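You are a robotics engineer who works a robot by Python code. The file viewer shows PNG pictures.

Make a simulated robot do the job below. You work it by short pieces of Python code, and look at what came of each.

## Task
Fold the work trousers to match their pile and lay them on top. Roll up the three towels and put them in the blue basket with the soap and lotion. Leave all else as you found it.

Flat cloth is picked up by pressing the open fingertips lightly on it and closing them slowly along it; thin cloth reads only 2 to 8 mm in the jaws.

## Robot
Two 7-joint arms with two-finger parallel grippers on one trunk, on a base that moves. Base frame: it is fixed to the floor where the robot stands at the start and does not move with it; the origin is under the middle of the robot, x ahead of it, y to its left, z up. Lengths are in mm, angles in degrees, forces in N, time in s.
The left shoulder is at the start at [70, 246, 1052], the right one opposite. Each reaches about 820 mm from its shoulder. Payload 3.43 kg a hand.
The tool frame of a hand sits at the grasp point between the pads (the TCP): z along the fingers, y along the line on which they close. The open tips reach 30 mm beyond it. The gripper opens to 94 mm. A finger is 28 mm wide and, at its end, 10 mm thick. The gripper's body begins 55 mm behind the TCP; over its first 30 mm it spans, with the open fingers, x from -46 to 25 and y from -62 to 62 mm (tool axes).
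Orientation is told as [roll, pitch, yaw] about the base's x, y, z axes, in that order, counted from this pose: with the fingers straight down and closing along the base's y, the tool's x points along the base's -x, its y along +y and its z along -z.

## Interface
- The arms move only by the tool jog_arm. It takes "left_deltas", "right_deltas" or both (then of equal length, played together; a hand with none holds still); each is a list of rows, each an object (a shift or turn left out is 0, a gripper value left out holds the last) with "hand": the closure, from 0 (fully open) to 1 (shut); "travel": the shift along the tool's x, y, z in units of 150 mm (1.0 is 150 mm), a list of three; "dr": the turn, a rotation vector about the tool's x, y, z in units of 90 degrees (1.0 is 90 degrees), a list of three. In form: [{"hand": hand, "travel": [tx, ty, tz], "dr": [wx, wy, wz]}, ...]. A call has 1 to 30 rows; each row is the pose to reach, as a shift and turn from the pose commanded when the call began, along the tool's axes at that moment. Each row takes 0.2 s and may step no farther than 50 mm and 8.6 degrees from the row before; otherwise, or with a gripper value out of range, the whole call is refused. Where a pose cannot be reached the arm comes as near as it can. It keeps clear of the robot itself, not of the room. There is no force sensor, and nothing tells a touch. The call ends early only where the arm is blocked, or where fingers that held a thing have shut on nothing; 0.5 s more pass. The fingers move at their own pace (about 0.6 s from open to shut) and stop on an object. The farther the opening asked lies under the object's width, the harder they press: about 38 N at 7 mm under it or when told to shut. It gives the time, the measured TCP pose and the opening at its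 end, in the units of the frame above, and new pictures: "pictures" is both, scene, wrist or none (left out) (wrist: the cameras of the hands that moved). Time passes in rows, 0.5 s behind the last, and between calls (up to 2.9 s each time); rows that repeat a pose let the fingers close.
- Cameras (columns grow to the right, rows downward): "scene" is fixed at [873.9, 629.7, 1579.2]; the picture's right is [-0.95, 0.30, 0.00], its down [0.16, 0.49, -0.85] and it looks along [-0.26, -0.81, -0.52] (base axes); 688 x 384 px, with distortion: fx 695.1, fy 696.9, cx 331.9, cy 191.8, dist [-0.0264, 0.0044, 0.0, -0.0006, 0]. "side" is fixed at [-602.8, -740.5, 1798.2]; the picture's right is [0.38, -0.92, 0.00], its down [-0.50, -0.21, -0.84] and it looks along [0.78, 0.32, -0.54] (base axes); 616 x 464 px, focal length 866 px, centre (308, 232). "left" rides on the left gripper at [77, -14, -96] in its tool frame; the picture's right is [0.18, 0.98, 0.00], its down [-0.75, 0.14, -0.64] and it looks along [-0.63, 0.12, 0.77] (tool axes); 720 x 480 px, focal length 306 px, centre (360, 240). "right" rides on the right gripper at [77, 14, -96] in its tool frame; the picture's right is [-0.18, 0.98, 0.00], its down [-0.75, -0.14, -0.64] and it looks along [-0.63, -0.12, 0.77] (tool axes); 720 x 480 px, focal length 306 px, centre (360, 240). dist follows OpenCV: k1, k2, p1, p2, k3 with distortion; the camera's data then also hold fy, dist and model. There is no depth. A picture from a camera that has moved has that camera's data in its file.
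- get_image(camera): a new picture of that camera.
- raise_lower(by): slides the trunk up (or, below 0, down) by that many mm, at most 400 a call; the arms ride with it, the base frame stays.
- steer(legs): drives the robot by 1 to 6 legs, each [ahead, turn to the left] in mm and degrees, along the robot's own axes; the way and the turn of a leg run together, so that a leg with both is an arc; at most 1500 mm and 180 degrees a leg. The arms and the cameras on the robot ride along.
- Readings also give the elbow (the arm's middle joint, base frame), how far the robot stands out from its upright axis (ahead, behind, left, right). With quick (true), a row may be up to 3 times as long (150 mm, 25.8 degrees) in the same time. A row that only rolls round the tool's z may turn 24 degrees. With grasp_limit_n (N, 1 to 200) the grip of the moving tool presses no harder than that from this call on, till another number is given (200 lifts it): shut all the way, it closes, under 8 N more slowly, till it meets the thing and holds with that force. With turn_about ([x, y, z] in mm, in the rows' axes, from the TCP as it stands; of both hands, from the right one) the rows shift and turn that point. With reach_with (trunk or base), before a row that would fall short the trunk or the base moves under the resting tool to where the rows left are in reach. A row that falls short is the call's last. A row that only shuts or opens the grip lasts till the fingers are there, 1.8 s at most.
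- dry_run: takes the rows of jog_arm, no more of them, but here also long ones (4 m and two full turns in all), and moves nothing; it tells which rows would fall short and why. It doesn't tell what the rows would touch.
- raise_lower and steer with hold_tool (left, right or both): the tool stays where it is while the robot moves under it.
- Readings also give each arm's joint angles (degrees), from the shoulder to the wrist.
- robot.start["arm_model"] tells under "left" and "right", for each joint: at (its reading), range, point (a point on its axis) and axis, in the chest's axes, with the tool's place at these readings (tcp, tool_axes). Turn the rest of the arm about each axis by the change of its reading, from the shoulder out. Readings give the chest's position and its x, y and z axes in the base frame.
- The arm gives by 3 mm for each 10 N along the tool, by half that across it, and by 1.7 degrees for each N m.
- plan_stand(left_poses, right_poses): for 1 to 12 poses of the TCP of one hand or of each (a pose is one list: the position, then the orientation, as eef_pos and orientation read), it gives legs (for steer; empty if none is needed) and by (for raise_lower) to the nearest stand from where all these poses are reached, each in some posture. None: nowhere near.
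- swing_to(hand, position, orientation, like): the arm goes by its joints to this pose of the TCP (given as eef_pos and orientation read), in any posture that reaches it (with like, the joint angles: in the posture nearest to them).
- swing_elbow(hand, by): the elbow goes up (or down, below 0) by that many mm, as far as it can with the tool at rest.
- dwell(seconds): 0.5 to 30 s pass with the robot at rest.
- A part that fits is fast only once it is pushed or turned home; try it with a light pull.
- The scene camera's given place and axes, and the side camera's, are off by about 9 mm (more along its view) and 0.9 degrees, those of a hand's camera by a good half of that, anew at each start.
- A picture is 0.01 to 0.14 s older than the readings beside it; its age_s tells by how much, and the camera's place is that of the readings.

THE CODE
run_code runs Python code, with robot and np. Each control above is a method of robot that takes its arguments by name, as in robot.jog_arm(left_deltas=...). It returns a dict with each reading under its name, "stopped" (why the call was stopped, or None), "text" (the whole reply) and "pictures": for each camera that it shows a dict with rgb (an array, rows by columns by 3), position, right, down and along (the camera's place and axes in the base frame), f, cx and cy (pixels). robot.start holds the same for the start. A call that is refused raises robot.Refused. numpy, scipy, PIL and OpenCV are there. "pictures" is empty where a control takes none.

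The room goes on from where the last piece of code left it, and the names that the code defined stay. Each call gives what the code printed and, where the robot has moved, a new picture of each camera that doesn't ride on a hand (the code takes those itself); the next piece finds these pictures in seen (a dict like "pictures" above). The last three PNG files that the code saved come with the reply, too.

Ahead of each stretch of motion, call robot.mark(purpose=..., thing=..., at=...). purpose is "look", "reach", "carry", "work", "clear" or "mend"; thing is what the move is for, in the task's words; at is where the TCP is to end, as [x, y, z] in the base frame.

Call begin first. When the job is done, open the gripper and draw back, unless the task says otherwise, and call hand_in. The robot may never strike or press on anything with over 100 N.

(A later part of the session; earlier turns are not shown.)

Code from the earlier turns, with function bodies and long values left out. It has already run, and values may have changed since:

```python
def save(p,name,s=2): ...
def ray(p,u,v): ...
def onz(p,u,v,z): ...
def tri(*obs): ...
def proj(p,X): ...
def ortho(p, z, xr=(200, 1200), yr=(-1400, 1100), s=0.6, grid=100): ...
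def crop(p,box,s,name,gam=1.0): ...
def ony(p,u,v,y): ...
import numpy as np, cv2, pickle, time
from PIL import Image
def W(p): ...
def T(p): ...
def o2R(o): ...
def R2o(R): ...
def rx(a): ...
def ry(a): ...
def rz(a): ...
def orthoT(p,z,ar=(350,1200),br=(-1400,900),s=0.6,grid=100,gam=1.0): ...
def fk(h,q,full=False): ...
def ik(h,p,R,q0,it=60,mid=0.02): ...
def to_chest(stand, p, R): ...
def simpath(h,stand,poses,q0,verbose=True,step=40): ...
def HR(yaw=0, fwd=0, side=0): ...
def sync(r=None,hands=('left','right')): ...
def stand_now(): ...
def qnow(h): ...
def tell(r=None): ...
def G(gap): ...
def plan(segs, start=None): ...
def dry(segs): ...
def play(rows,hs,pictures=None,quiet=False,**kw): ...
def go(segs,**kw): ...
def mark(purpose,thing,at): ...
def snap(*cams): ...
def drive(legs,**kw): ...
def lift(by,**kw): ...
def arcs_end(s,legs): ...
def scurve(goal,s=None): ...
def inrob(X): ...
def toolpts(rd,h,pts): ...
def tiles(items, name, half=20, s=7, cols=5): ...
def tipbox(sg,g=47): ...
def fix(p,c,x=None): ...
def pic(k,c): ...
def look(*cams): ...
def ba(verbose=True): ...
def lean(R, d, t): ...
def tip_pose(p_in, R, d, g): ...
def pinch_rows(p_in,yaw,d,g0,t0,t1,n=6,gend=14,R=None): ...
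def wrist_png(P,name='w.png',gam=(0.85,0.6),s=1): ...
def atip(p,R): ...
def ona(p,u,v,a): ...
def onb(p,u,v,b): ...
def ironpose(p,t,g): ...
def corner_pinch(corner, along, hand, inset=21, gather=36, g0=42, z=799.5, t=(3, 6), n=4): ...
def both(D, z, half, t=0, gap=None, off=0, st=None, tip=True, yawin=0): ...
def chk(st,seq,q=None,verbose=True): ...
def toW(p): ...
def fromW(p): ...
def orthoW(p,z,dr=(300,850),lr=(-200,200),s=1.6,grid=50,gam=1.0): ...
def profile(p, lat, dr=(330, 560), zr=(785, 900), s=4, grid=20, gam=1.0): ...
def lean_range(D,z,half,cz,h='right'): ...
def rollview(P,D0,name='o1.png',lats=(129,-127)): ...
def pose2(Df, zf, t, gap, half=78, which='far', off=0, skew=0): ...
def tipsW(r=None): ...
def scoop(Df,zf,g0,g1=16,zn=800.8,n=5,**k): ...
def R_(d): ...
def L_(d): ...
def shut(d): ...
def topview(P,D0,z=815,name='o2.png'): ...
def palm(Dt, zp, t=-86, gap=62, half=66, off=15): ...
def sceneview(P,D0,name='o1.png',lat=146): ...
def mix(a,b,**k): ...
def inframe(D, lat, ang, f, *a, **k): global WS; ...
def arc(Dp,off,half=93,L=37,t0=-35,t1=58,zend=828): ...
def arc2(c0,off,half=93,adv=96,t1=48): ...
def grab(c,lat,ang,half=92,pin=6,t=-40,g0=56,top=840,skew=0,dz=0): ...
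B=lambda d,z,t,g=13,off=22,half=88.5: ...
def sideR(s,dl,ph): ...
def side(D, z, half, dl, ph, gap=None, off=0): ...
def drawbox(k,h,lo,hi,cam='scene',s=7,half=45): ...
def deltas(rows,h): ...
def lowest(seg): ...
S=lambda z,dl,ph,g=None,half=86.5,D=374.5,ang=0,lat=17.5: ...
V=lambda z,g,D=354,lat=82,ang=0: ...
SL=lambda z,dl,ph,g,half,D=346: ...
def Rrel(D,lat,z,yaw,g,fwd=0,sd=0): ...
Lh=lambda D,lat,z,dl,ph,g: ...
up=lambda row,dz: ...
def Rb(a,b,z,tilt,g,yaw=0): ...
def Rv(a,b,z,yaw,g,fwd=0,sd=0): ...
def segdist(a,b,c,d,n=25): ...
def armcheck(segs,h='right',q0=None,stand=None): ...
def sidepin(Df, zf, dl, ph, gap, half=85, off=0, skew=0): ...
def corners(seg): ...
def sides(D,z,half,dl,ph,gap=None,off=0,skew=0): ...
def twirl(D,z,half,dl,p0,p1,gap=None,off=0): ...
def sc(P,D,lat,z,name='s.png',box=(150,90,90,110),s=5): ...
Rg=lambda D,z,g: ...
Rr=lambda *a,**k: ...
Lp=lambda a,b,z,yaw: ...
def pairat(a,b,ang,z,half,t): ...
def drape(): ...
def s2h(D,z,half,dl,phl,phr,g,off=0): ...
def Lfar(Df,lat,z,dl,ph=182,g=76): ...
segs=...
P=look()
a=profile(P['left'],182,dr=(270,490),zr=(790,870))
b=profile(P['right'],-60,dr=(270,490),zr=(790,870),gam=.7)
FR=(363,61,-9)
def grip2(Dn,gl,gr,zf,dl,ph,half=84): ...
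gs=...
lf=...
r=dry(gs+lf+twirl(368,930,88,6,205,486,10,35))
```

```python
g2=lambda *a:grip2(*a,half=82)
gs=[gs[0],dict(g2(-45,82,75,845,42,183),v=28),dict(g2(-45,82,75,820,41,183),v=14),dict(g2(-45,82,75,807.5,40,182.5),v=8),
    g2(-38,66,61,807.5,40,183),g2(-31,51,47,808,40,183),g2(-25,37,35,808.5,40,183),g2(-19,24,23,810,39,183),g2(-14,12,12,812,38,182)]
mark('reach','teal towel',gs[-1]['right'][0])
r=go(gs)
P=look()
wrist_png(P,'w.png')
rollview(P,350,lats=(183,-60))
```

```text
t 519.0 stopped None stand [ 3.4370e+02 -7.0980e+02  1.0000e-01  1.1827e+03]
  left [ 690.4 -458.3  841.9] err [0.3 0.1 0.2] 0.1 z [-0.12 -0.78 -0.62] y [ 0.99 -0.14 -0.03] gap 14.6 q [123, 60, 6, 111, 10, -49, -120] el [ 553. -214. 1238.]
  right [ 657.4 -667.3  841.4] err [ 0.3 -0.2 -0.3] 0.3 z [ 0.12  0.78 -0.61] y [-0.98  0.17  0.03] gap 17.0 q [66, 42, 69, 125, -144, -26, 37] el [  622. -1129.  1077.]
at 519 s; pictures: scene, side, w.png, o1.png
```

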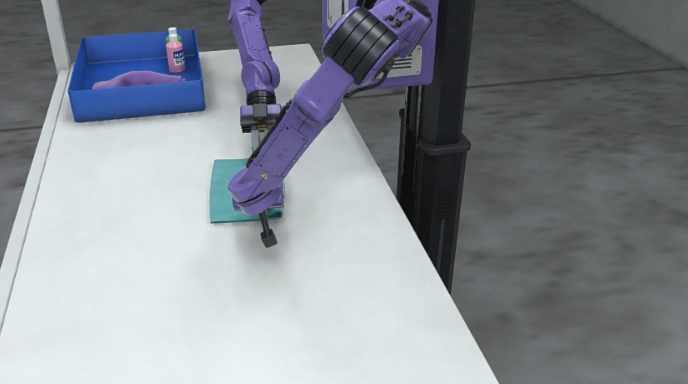

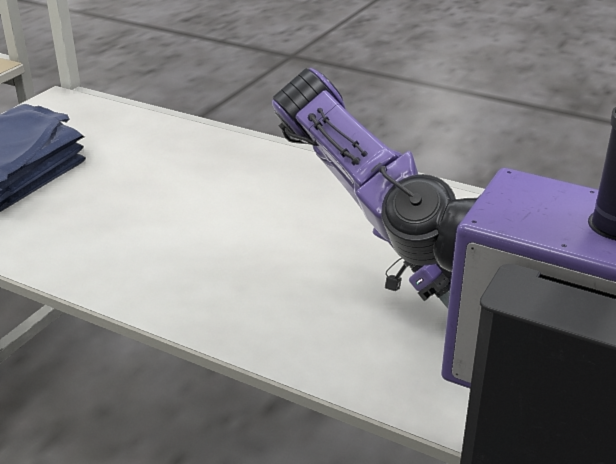

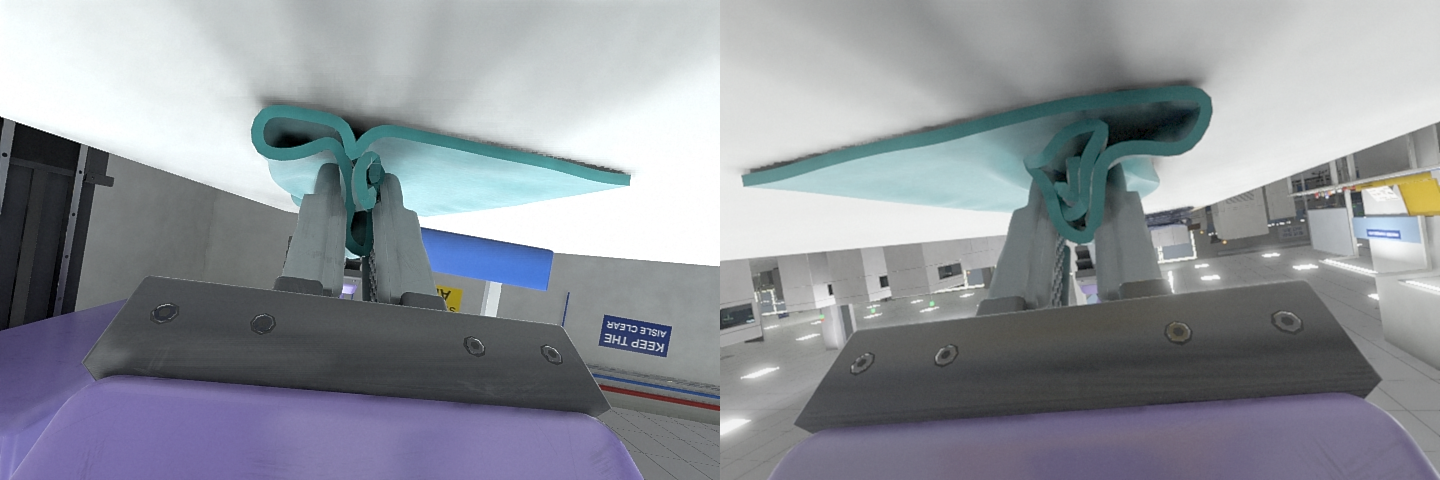

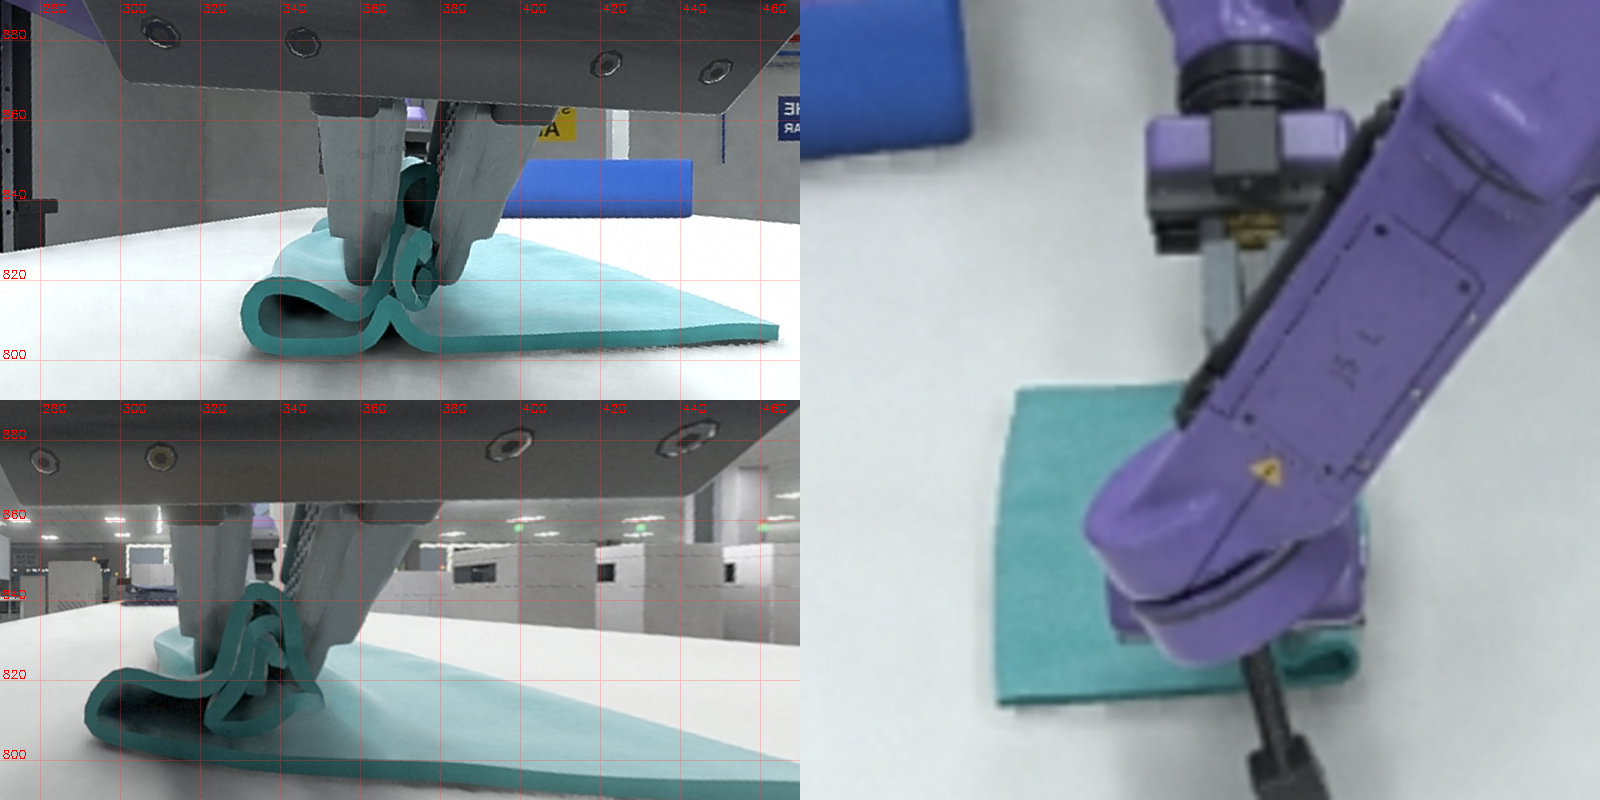

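```python
lf=[dict(inframe(*FR,side,-8,843,83,32,184,11),v=20),dict(inframe(358,55,-6,side,0,870,84,22,188,11),v=28),dict(inframe(363,42,-3,side,0,900,85,13,195,10),v=32),dict(side(368,930,86,6,205,10,28),v=34)]
for s in lf: print(lowest(s))
r=dry(lf+twirl(368,930,86,6,205,486,10,28));assert 'every row' in r['text']
mark('work','teal towel',lf[-1]['right'][0])
r=go(lf)
P=look()
wrist_png(P,'w.png')
sc(P,366,28,880)
```

```text
{'left': [830.2, 863.9, 828.1], 'right': [830.2, 863.9, 828.1]}
{'left': [855.1, 872.4, 828.9], 'right': [855.1, 872.4, 828.9]}
{'left': [883.0, 883.0, 838.5], 'right': [883.0, 883.0, 838.5]}
{'left': [911.1, 895.3, 858.1], 'right': [911.1, 895.3, 858.1]}
every row is in reach
t 521.3 stopped None stand [ 3.4380e+02 -7.0980e+02  1.0000e-01  1.1828e+03]
  left [ 686.  -483.6  933.9] err [ 0.  -2.5  0.8] 0.3 z [-0.   -0.99 -0.1 ] y [ 0.91  0.04 -0.42] gap 13.4 q [127, 74, 5, 113, 34, -72, -99] el [ 498. -186. 1210.]
  right [ 685.8 -710.7  934.2] err [-0.2  2.1  1.1] 0.2 z [-0.    0.99 -0.1 ] y [-0.91  0.04  0.42] gap 15.4 q [88, 49, 49, 121, -144, 35, 31] el [  620. -1161.  1155.]
at 521 s; pictures: scene, side, w.png, s.png
```

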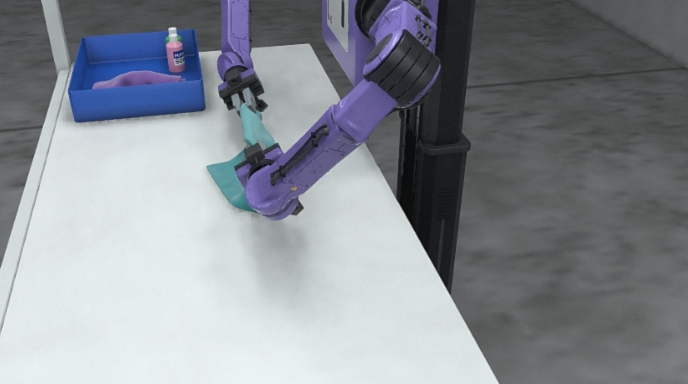

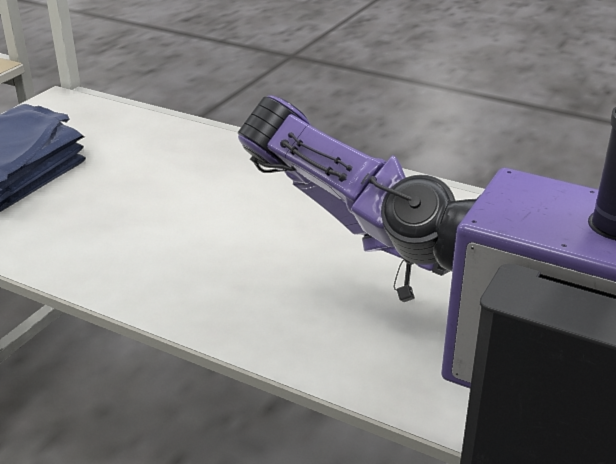

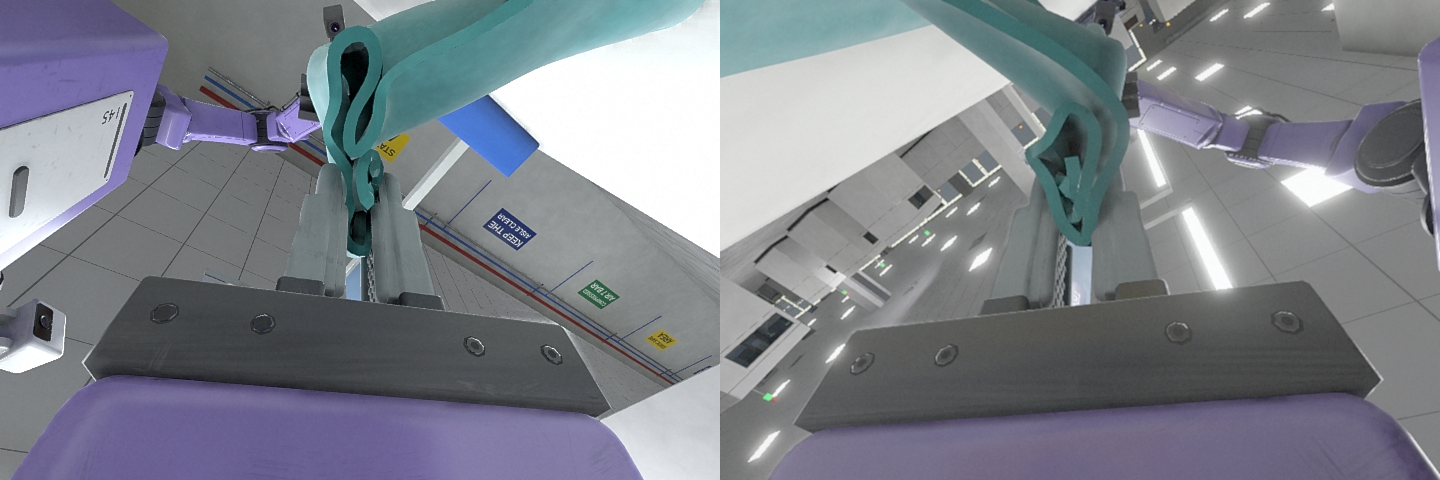

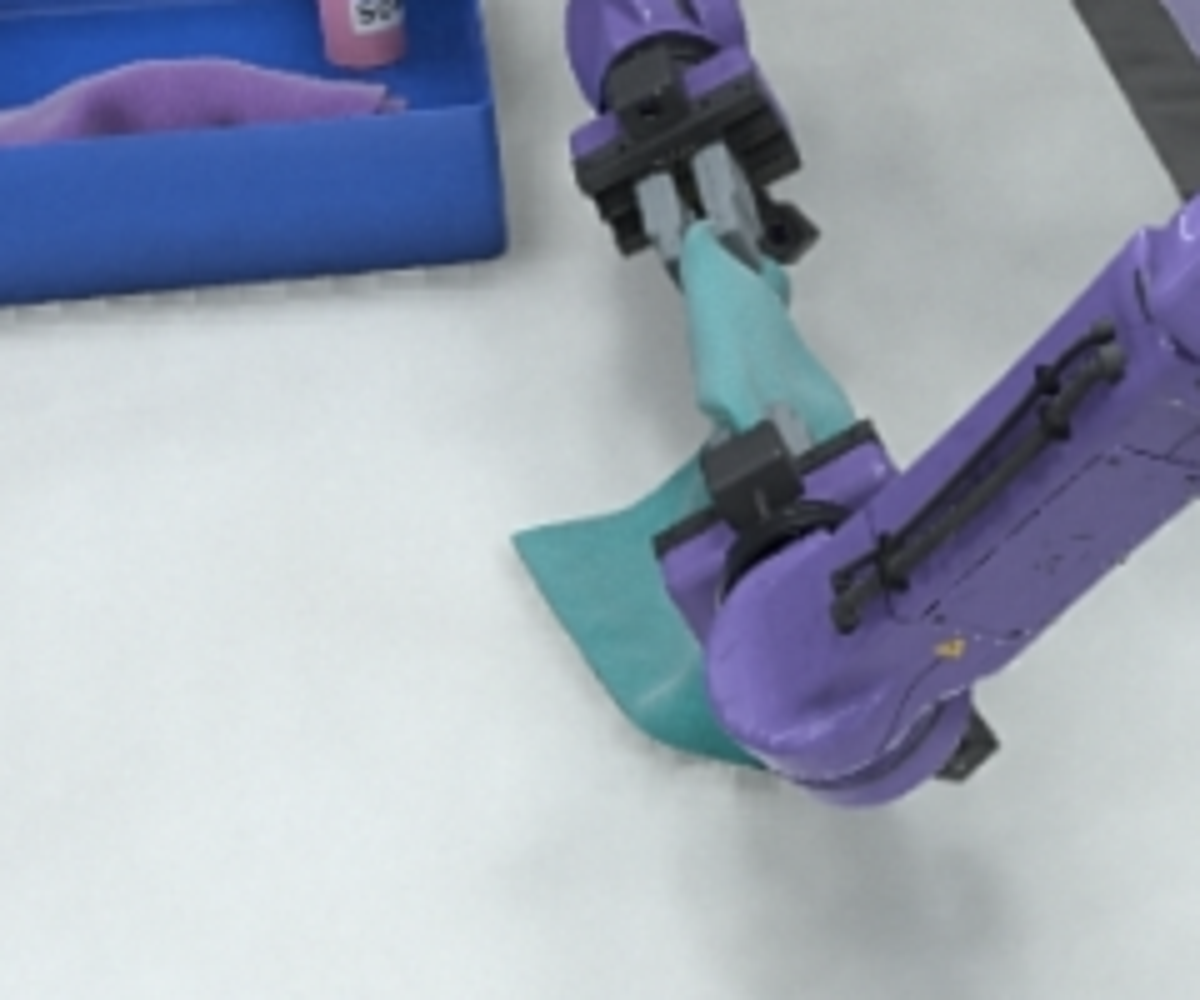

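```python
base=side(368,934,83,6,238,10,28)
def ease(seg,h,g,g_now):
    p,R,_=seg[h];low=-np.sign(R[2,1])*R[:,1]
    return {h:(p-low*(g-g_now)/2,R,g)}
segs=[dict(side(368,932,83,6,213,10,28)),dict(base,w=13),ease(base,'left',20,13.4),ease(base,'left',27,13.4)]
r=dry(segs);assert 'every row' in r['text']
mark('mend','teal towel',segs[-1]['left'][0])
r=go(segs,quick=True)
P=look()
wrist_png(P,'w.png')
sc(P,366,28,880)
```

```text
every row is in reach
t 523.0 stopped None stand [ 3.4380e+02 -7.0980e+02  1.0000e-01  1.1839e+03]
  left [ 682.6 -484.6  942.2] err [ 0.2  0.2 -0.7] 0.4 z [ 0.   -0.99 -0.1 ] y [ 0.53  0.09 -0.85] gap 27.0 q [132, 67, -3, 115, 43, -74, -71] el [ 516. -196. 1237.]
  right [ 686.  -709.9  937.2] err [-0.  -0.1  0.1] 0.1 z [-0.    0.99 -0.11] y [-0.53  0.09  0.84] gap 14.7 q [94, 45, 42, 122, -135, 39, 56] el [  634. -1146.  1178.]
at 523 s; pictures: scene, side, w.png, s.png
```

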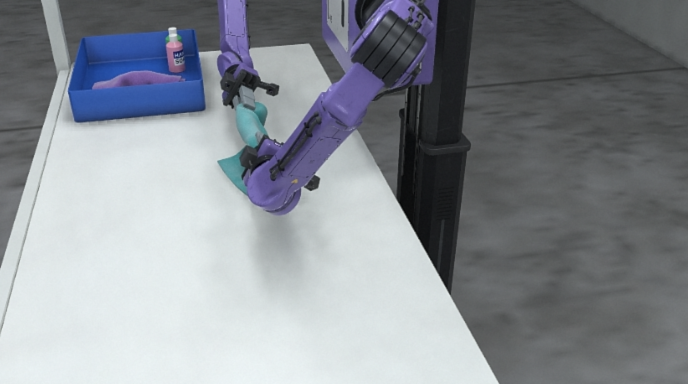

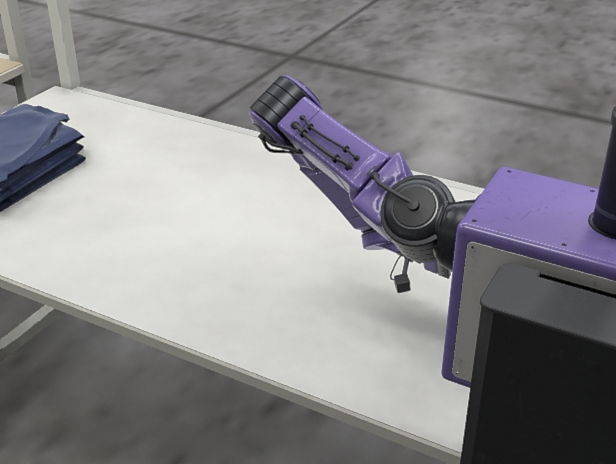

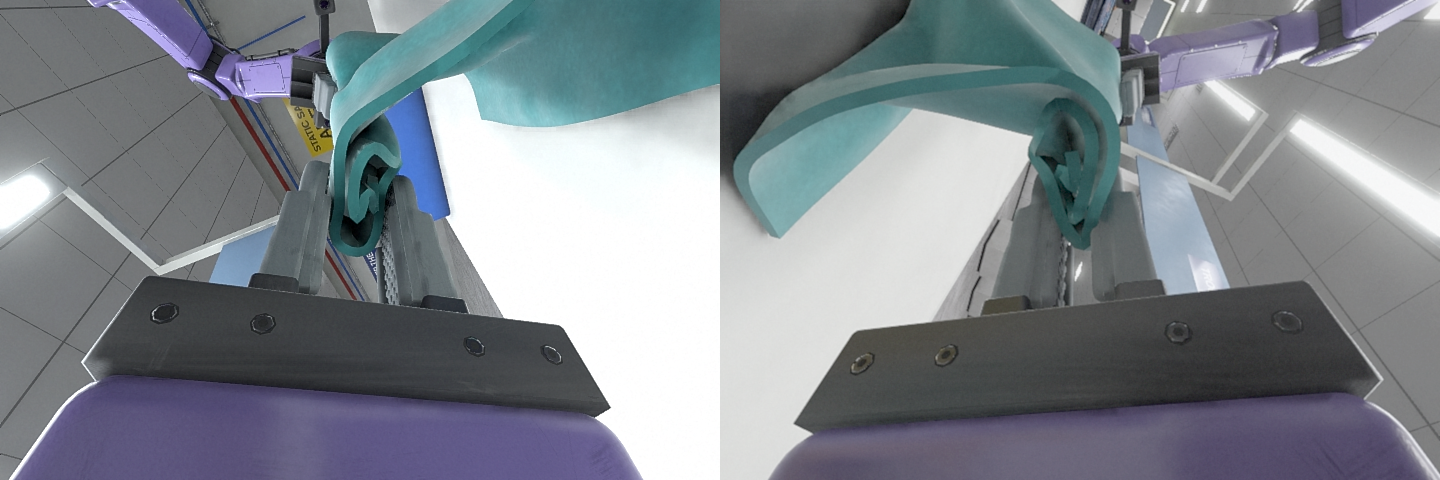

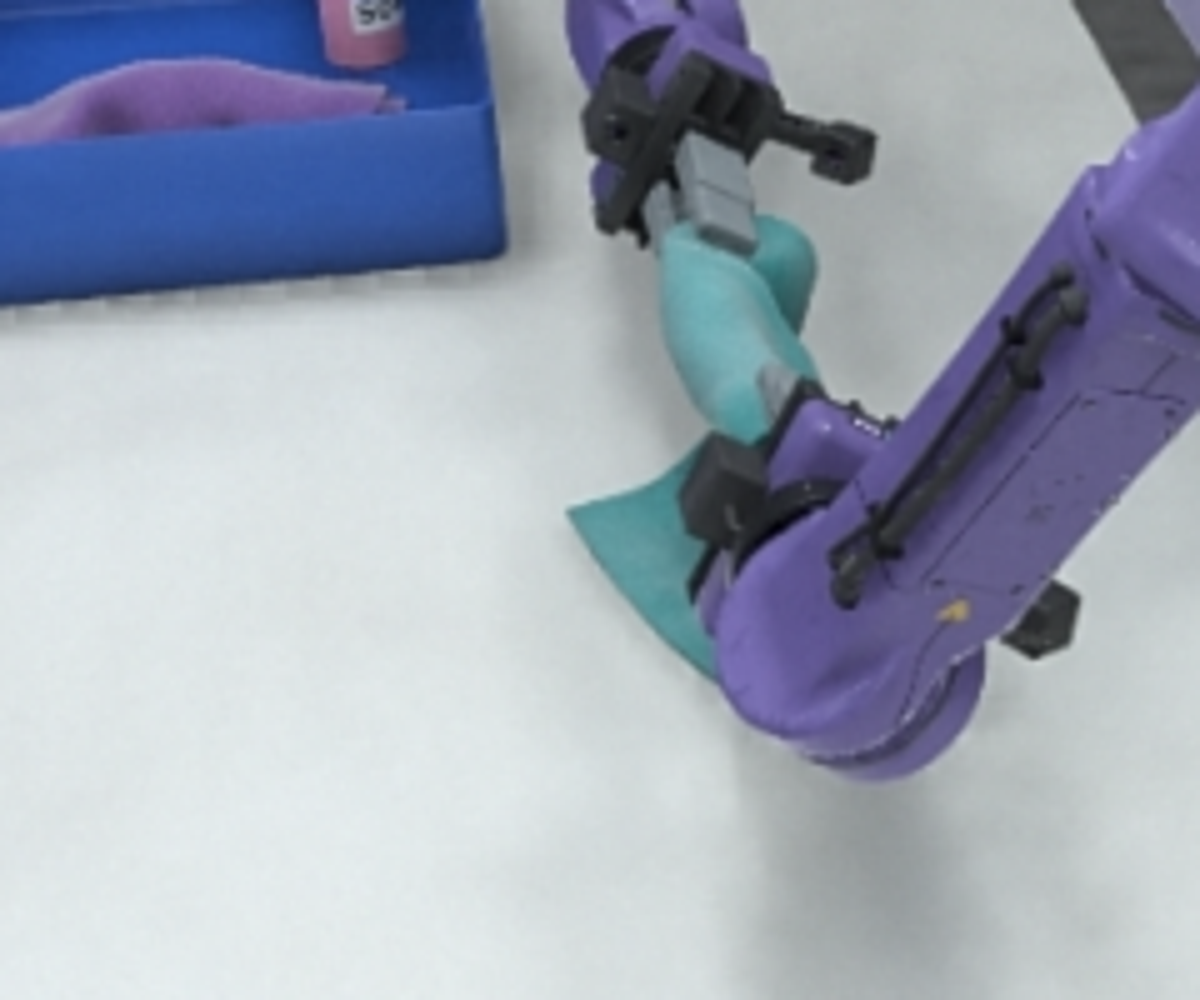

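```python
segs=[ease(base,'left',18,13.4),dict(left=base['left']),dict(side(368,968,83,6,262,10,28),w=12)]+twirl(368,968,83,6,262,450,10,28)
r=dry(segs+twirl(368,968,83,6,450,486,10,28));assert 'every row' in r['text']
mark('work','teal towel',segs[-1]['right'][0])
r=go(segs,quick=True)
P=look()
wrist_png(P,'w.png')
sc(P,366,28,920)
a=profile(P['left'],150,dr=(280,460),zr=(850,1010),s=4);b=profile(P['right'],-95,dr=(280,460),zr=(850,1010),s=4,gam=.7)
Image.fromarray(np.hstack([a,b])).save('o1.png')
```

```text
right hand would fall short: row 7, 8, 9 (row 7: the arm would meet the robot's body; short by 0.0 mm and 24.0 degrees; another posture of the arm reaches the last pose; with reach_with the robot looks for a place from which the rows are in reach)
Traceback (most recent call last):
  File "code193", line 2, in <module>
    r=dry(segs+twirl(368,968,83,6,450,486,10,28));assert 'every row' in r['text']
                                                         ^^^^^^^^^^^^^^^^^^^^^^^^
AssertionError
at 524 s; pictures: scene, side
```

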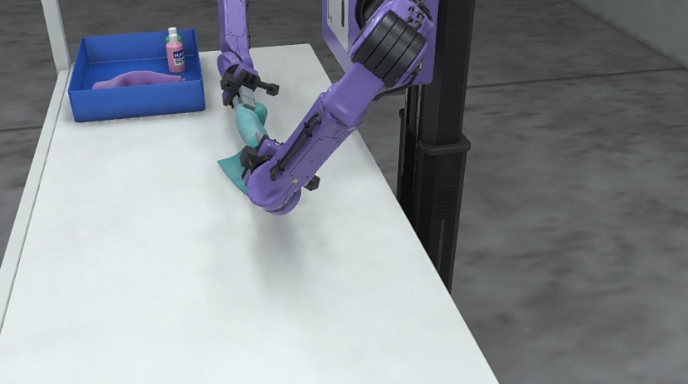

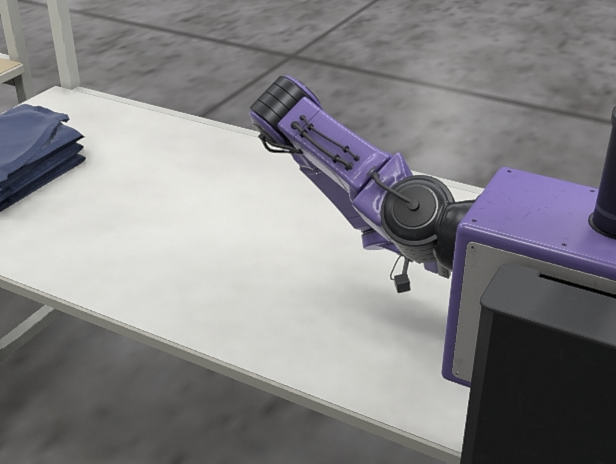

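```python
def dryfine(segs,**kw):
    rows,hs=plan(segs)
    r=robot.dry_run(**{h+'_deltas':deltas(rows,h) for h in hs},**kw);return r['text'],len(rows)
for D,z,off in[(368,934,28),(368,960,28),(410,950,28),(368,934,-20),(420,934,60)]:
    s=[dict(base),dict(side(D,z,83,6,250,10,off))]+[dict(side(D,z,83,6,p,10,off),w=22.6) for p in range(270,491,20)]
    print(D,z,off,dryfine(s), 'first twirl row',len(plan(s[:2])[0])+1)
```

```text
368 934 28 ("right hand would fall short: row 11, 12, 13, 14, 15 (row 11: the arm would meet the robot's body; short by 0.0 mm and 18.0 degrees; another posture of the arm reaches the last pose; with reach_with the robot looks for a place from which the rows are in reach)", 15) first twirl row 4
368 960 28 ('right hand would fall short: row 11, 12, 13, 14, 15 (row 11: joint 7 at its end (1 is at the shoulder); short by 0.0 mm and 21.0 degrees; another posture of the arm reaches the last pose; with reach_with the robot looks for a place from which the rows are in reach)', 15) first twirl row 4
410 950 28 ('right hand would fall short: row 10, 11, 12, 13, 14, 15 (row 10: joint 7 at its end (1 is at the shoulder); short by 0.0 mm and 7.0 degrees; another posture of the arm reaches the last pose; with reach_with the robot looks for a place from which the rows are in reach)', 15) first twirl row 4
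368 934 -20 ("right hand would fall short: row 11, 12, 13, 14, 15 (row 11: the arm would meet the robot's body; short by 0.0 mm and 11.0 degrees; another posture of the arm reaches the last pose; with reach_with the robot looks for a place from which the rows are in reach)", 15) first twirl row 4
420 934 60 ("left hand would fall short: row 15 (row 15: joint 7 at its end (1 is at the shoulder); short by 1.0 mm and 4.0 degrees; another posture of the arm reaches the last pose; with reach_with the robot looks for a place from which the rows are in reach)\nright hand would fall short: row 10, 11, 12, 13, 14, 15 (row 10: the arm would meet the robot's body; short by 0.0 mm and 11.0 degrees; another posture of the arm reaches the last pose; with reach_with the robot looks for a place from which the rows are in reach)", 15) first twirl row 4
at 524 s; pictures: scene, side
```

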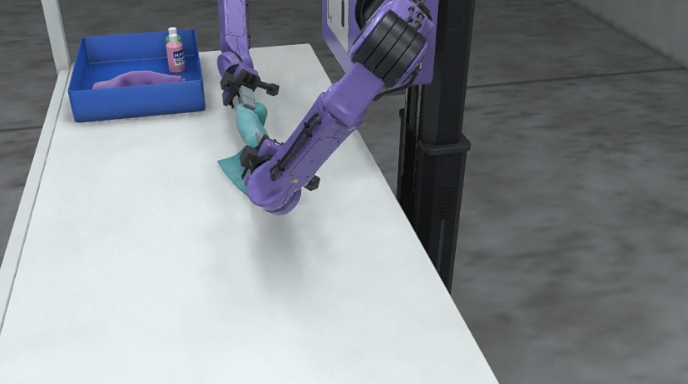

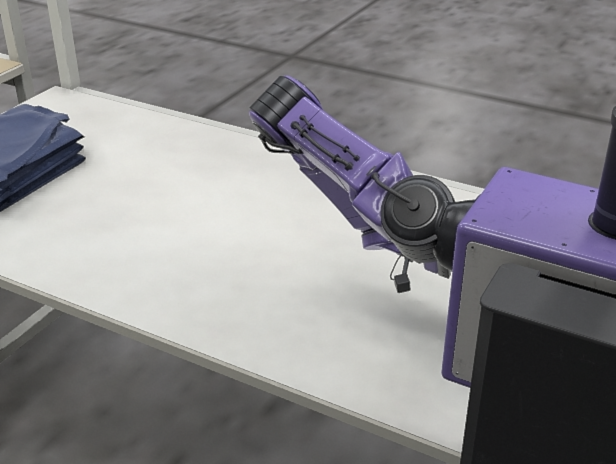

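```python
import re
def maxph(D,lat,ang,z,dl=6):
    s=[dict(base),dict(inframe(D,lat,ang,side,0,z,83,dl,250,10))]
    n0=len(plan(s)[0]);phs=list(range(270,511,20))
    s+=[dict(inframe(D,lat,ang,side,0,z,83,dl,p,10),w=22.6) for p in phs]
    t,n=dryfine(s);out={}
    for h in('left','right'):
        m=re.search(h+r' hand would fall short: row (\d+).*?and ([\d.]+) degrees',t)
        out[h]=510 if not m else (phs[int(m.group(1))-n0-1]-float(m.group(2)) if int(m.group(1))>n0 else -1)
    return out,n0
for D,lat,ang,z,dl in[(368,28,-15,950,6),(368,28,-25,950,6),(368,28,-35,950,6),(380,0,-25,950,12),(380,0,-35,950,12),(400,-20,-35,950,8),(400,-20,-45,950,8),(350,0,-25,960,15),(350,-20,-18,960,18)]:
    print(D,lat,ang,z,dl,maxph(D,lat,ang,z,dl))
```

```text
368 28 -15 950 6 ({'left': 483.0, 'right': 402.0}, 4)
368 28 -25 950 6 ({'left': 474.0, 'right': 510}, 5)
368 28 -35 950 6 ({'left': 467.0, 'right': 510}, 6)
380 0 -25 950 12 ({'left': 477.0, 'right': 510}, 5)
380 0 -35 950 12 ({'left': 467.0, 'right': -1}, 6)
400 -20 -35 950 8 ({'left': 463.0, 'right': 252.0}, 6)
400 -20 -45 950 8 ({'left': 449.0, 'right': -1}, 7)
350 0 -25 960 15 ({'left': 485.0, 'right': -1}, 5)
350 -20 -18 960 18 ({'left': 488.0, 'right': -1}, 5)
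at 524 s; pictures: scene, side
```

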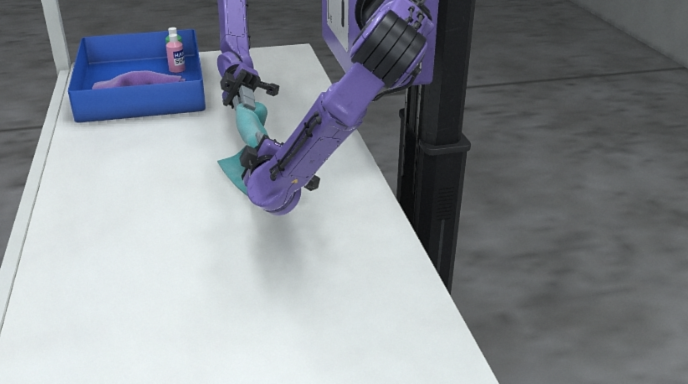

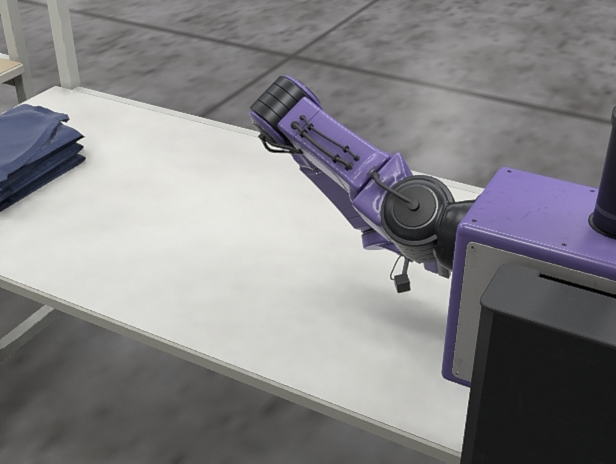

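```python
for D,lat,ang,z,dl in[(368,28,-30,950,6),(368,28,-30,975,6),(375,28,-28,975,6),(380,35,-30,985,6),(380,35,-26,985,6),(380,35,-34,985,6),(390,45,-30,985,6)]:
    print(D,lat,ang,z,dl,maxph(D,lat,ang,z,dl))
```

```text
368 28 -30 950 6 ({'left': 468.0, 'right': 510}, 6)
368 28 -30 975 6 ({'left': 467.0, 'right': -1}, 6)
375 28 -28 975 6 ({'left': 467.0, 'right': -1}, 5)
380 35 -30 985 6 ({'left': 465.0, 'right': -1}, 6)
380 35 -26 985 6 ({'left': 467.0, 'right': 253.0}, 5)
380 35 -34 985 6 ({'left': 461.0, 'right': -1}, 6)
390 45 -30 985 6 ({'left': 462.0, 'right': 510}, 6)
at 524 s; pictures: scene, side
```

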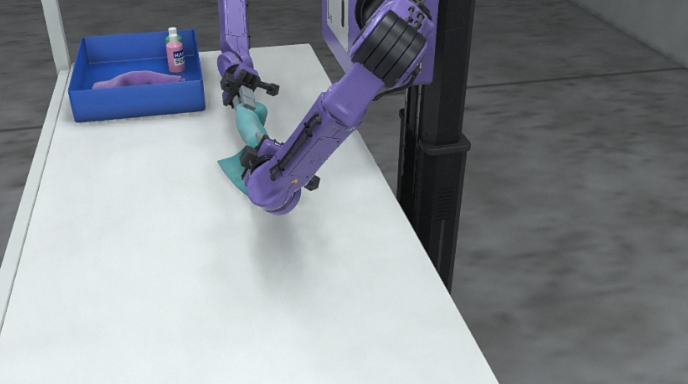

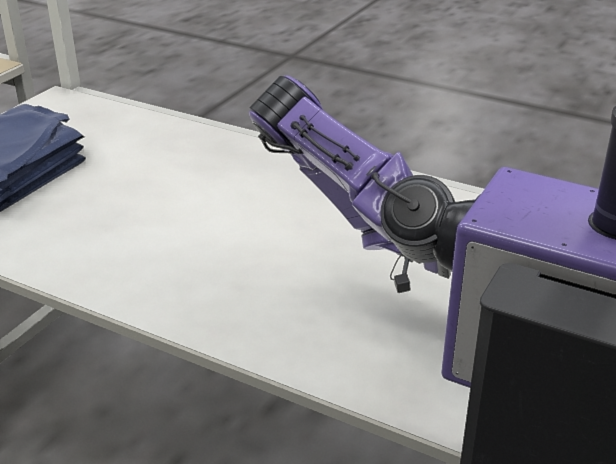

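```python
for D,lat,ang,z,dl in[(400,55,-30,965,6),(410,60,-30,965,6),(410,60,-26,965,6),(410,60,-34,965,6),(420,70,-30,965,6),(400,70,-28,965,6),(410,60,-22,965,6)]:
    print(D,lat,ang,z,dl,maxph(D,lat,ang,z,dl))
```

```text
400 55 -30 965 6 ({'left': 459.0, 'right': 510}, 6)
410 60 -30 965 6 ({'left': 456.0, 'right': 510}, 6)
410 60 -26 965 6 ({'left': 461.0, 'right': 510}, 5)
410 60 -34 965 6 ({'left': 450.0, 'right': 510}, 6)
420 70 -30 965 6 ({'left': 451.0, 'right': 510}, 6)
400 70 -28 965 6 ({'left': 460.0, 'right': 510}, 5)
410 60 -22 965 6 ({'left': 465.0, 'right': 510}, 5)
at 524 s; pictures: scene, side
```

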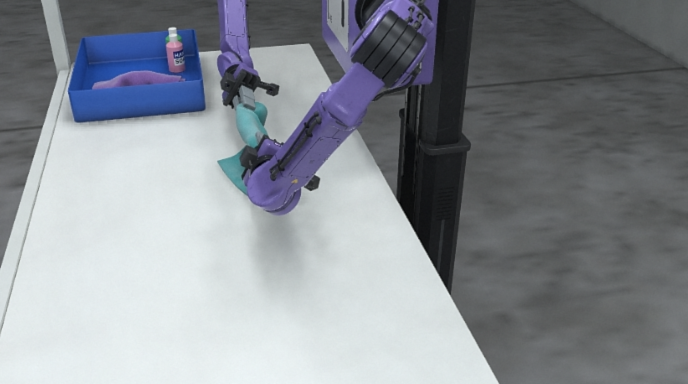

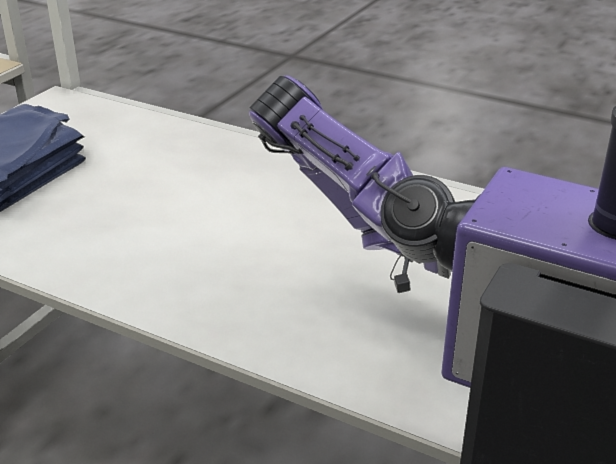

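```python
FR=(398,58,-27)
segs=[ease(base,'left',18,13.4),dict(left=base['left']),dict(inframe(*FR,side,0,965,83,6,250,10))]+[dict(inframe(*FR,side,0,965,83,6,p,10),w=22.6) for p in range(270,451,20)]
t,n=dryfine(segs);print(t,n);assert 'every row' in t
mark('work','teal towel',segs[-1]['right'][0])
r=go(segs)
P=look()
wrist_png(P,'w.png')
sc(P,398,58,920)
```

```text
every row is in reach 16
t 527.5 stopped None stand [ 3.4360e+02 -7.0980e+02  1.0000e-01  1.1834e+03]
  left [ 767.4 -466.8  967.9] err [ 0.2 -0.4 -0.2] 0.2 z [-0.45 -0.89 -0.1 ] y [-0.05 -0.09  0.99] gap 12.8 q [114, 29, 2, 83, 78, -124, 160] el [ 657. -323. 1259.]
  right [ 664.5 -667.7  967.7] err [-0.2 -0.2 -0.4] 0.3 z [ 0.46  0.88 -0.1 ] y [-0.05 -0.09 -0.99] gap 13.1 q [20, 50, 108, 138, -31, 21, 145] el [  495. -1161.   993.]
at 528 s; pictures: scene, side, w.png, s.png
```

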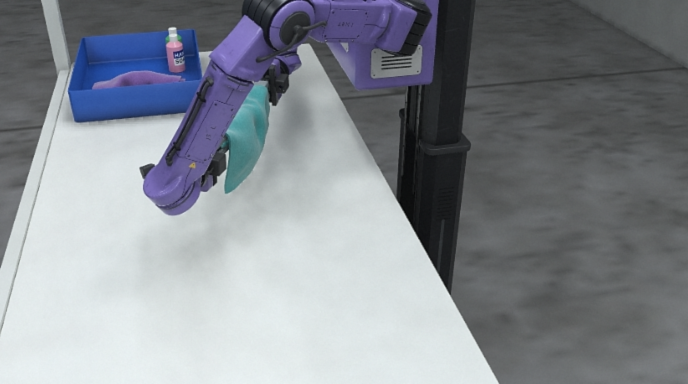

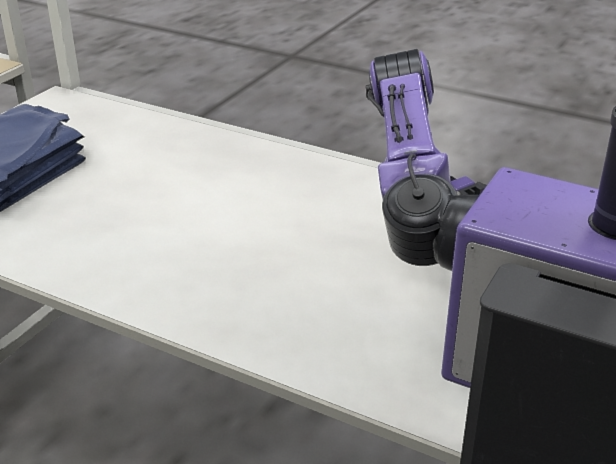

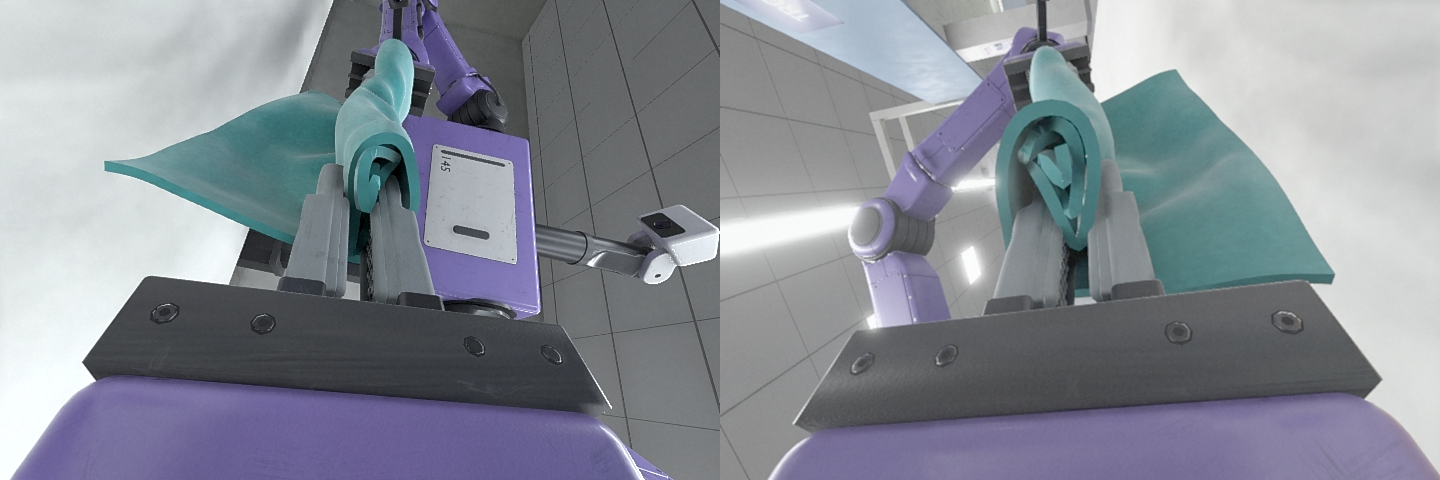

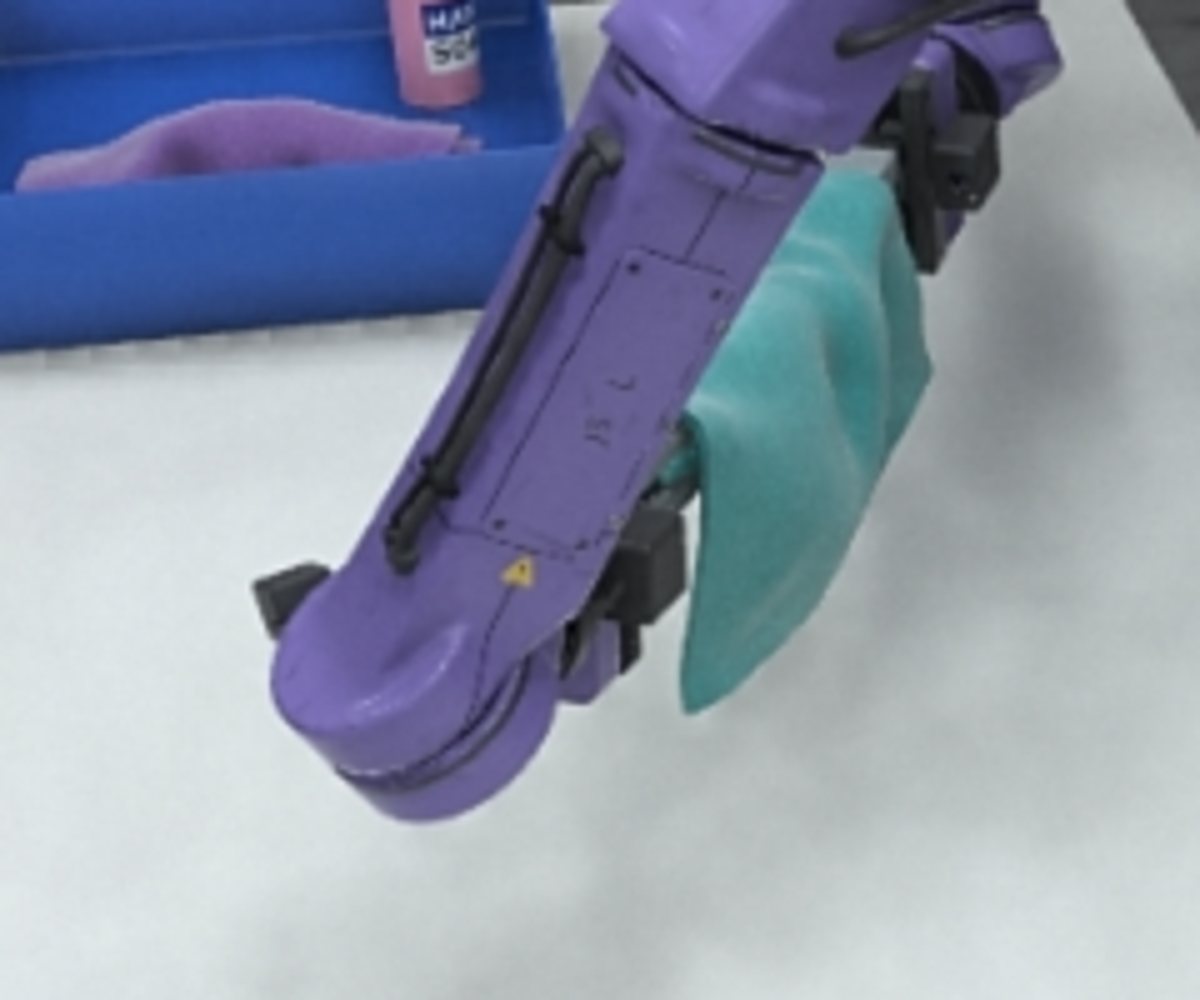

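```python
def toF(X,FR): 
    p=toW(T(X));return rz(FR[2]).T@(p-[FR[0],FR[1],0])
for a_,b_ in[((105,163),(457,69)),((305,92),(614,277))]:
    X,e=tri((P['left'],*a_),(P['right'],*b_))[:2];print(toF(X,FR).round(1),e)
def maxph2(D,lat,ang,z,dl,ph0=450):
    s=[dict(inframe(D,lat,ang,side,0,z,83,dl,ph0,10))]
    n0=len(plan(s)[0]);phs=list(range(ph0+15,560,15))
    s+=[dict(inframe(D,lat,ang,side,0,z,83,dl,p,10),w=22.6) for p in phs]
    t,n=dryfine(s);out={}
    for h in('left','right'):
        m=re.search(h+r' hand would fall short: row (\d+).*?and ([\d.]+) degrees',t)
        out[h]=555 if not m else (phs[int(m.group(1))-n0-1]-float(m.group(2)) if int(m.group(1))>n0 else -1)
    return out,n0
for a_ in[(398,58,-27,965,6),(380,30,-22,900,14),(370,20,-20,845,22),(350,20,-18,833,23),(380,0,-10,900,14),(380,0,0,900,14),(380,40,-27,833,23),(340,0,-10,833,23)]:
    print(a_,maxph2(*a_))
```

```text
[5.000e-01 1.013e+02 8.575e+02] [0.1, 0.1]
[ -19.8 -139.1  886.3] [1.7, 1.7]
(398, 58, -27, 965, 6) ({'left': 463.0, 'right': 555}, 1)
(380, 30, -22, 900, 14) ({'left': 483.0, 'right': 555}, 2)
(370, 20, -20, 845, 22) ({'left': 495.0, 'right': 555}, 3)
(350, 20, -18, 833, 23) ({'left': 501.0, 'right': 555}, 4)
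(380, 0, -10, 900, 14) ({'left': 494.0, 'right': 540.0}, 3)
(380, 0, 0, 900, 14) ({'left': 503.0, 'right': 555}, 4)
(380, 40, -27, 833, 23) ({'left': 489.0, 'right': 555}, 3)
(340, 0, -10, 833, 23) ({'left': 509.0, 'right': 555}, 4)
at 531 s; pictures: scene, side
```

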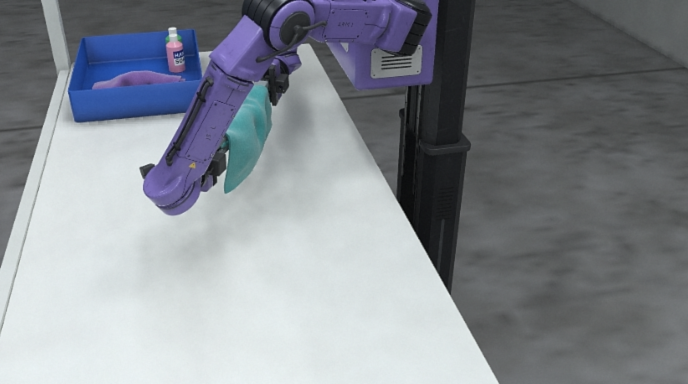

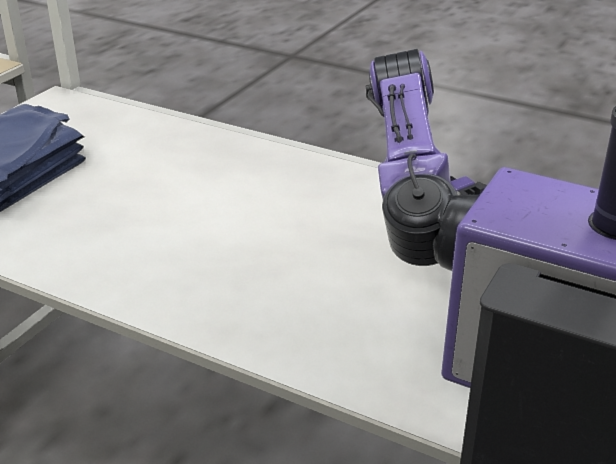

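```python
FR=(340,25,-18)
F=lambda f,*a,**k:inframe(*FR,f,*a,**k)
down=[dict(inframe(408,30,-23,s2h,0,928,83,10,470,464,10),v=25),dict(F(s2h,72,896,83,14,482,473,10),v=25),dict(F(s2h,42,865,83,18,489,479,10),v=22),dict(F(s2h,12,841,83,22,495,484,10),v=20),dict(F(s2h,0,832,83,23,496,485,10),v=10)]
relR=[dict(R_(F(side,0,835,83,23,485,27)),n=2),dict(R_(F(side,0,835,112,23,485,27)),v=14),dict(R_(F(side,0,836,165,24,485,27)),v=22)]
def RL(D,lat,z,t,g,yaw=0):
    return R_(F(both,D,z,-lat,t,g))
back=[dict(R_(F(side,0,860,170,28,450,28)),w=17,v=45),dict(R_(F(side,0,885,160,35,390,32)),w=20,v=45),dict(R_(F(side,-3,900,130,46,325,40)),w=20,v=45),dict(R_(F(side,-8,908,95,58,260,50)),w=20,v=45),dict(R_(F(side,-18,905,50,66,195,60)),w=20,v=45),dict(RL(-36,0,872,-46,68),w=16,v=35)]
for s in down+relR: print(lowest(s))
print(dryfine(down+relR))
r=dry(down+relR+back+[RL(-12,0,833,-50,66),RL(2,0,816,-50,21)])
```

```text
{'left': [909.4, 888.1, 892.6], 'right': [910.3, 889.0, 900.6]}
{'left': [876.5, 862.6, 856.4], 'right': [877.3, 862.4, 866.8]}
{'left': [845.5, 839.3, 828.7], 'right': [846.1, 838.1, 838.9]}
{'left': [822.0, 823.7, 810.1], 'right': [822.2, 821.4, 820.0]}
{'left': [813.1, 816.7, 802.9], 'right': [813.3, 814.3, 812.6]}
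{'right': [809.9, 817.3, 815.6]}
{'right': [809.9, 817.3, 815.6]}
{'right': [811.1, 820.1, 819.2]}
('every row is in reach', 19)
right hand would fall short: row 10, 11, 12, 13, 14, 15, 18, 19, 20 (row 10: joint 4 at its end (1 is at the shoulder); short by 11.0 mm and 19.0 degrees; another posture of the arm reaches the last pose; with reach_with the robot looks for a place from which the rows are in reach)
at 531 s; pictures: scene, side
```

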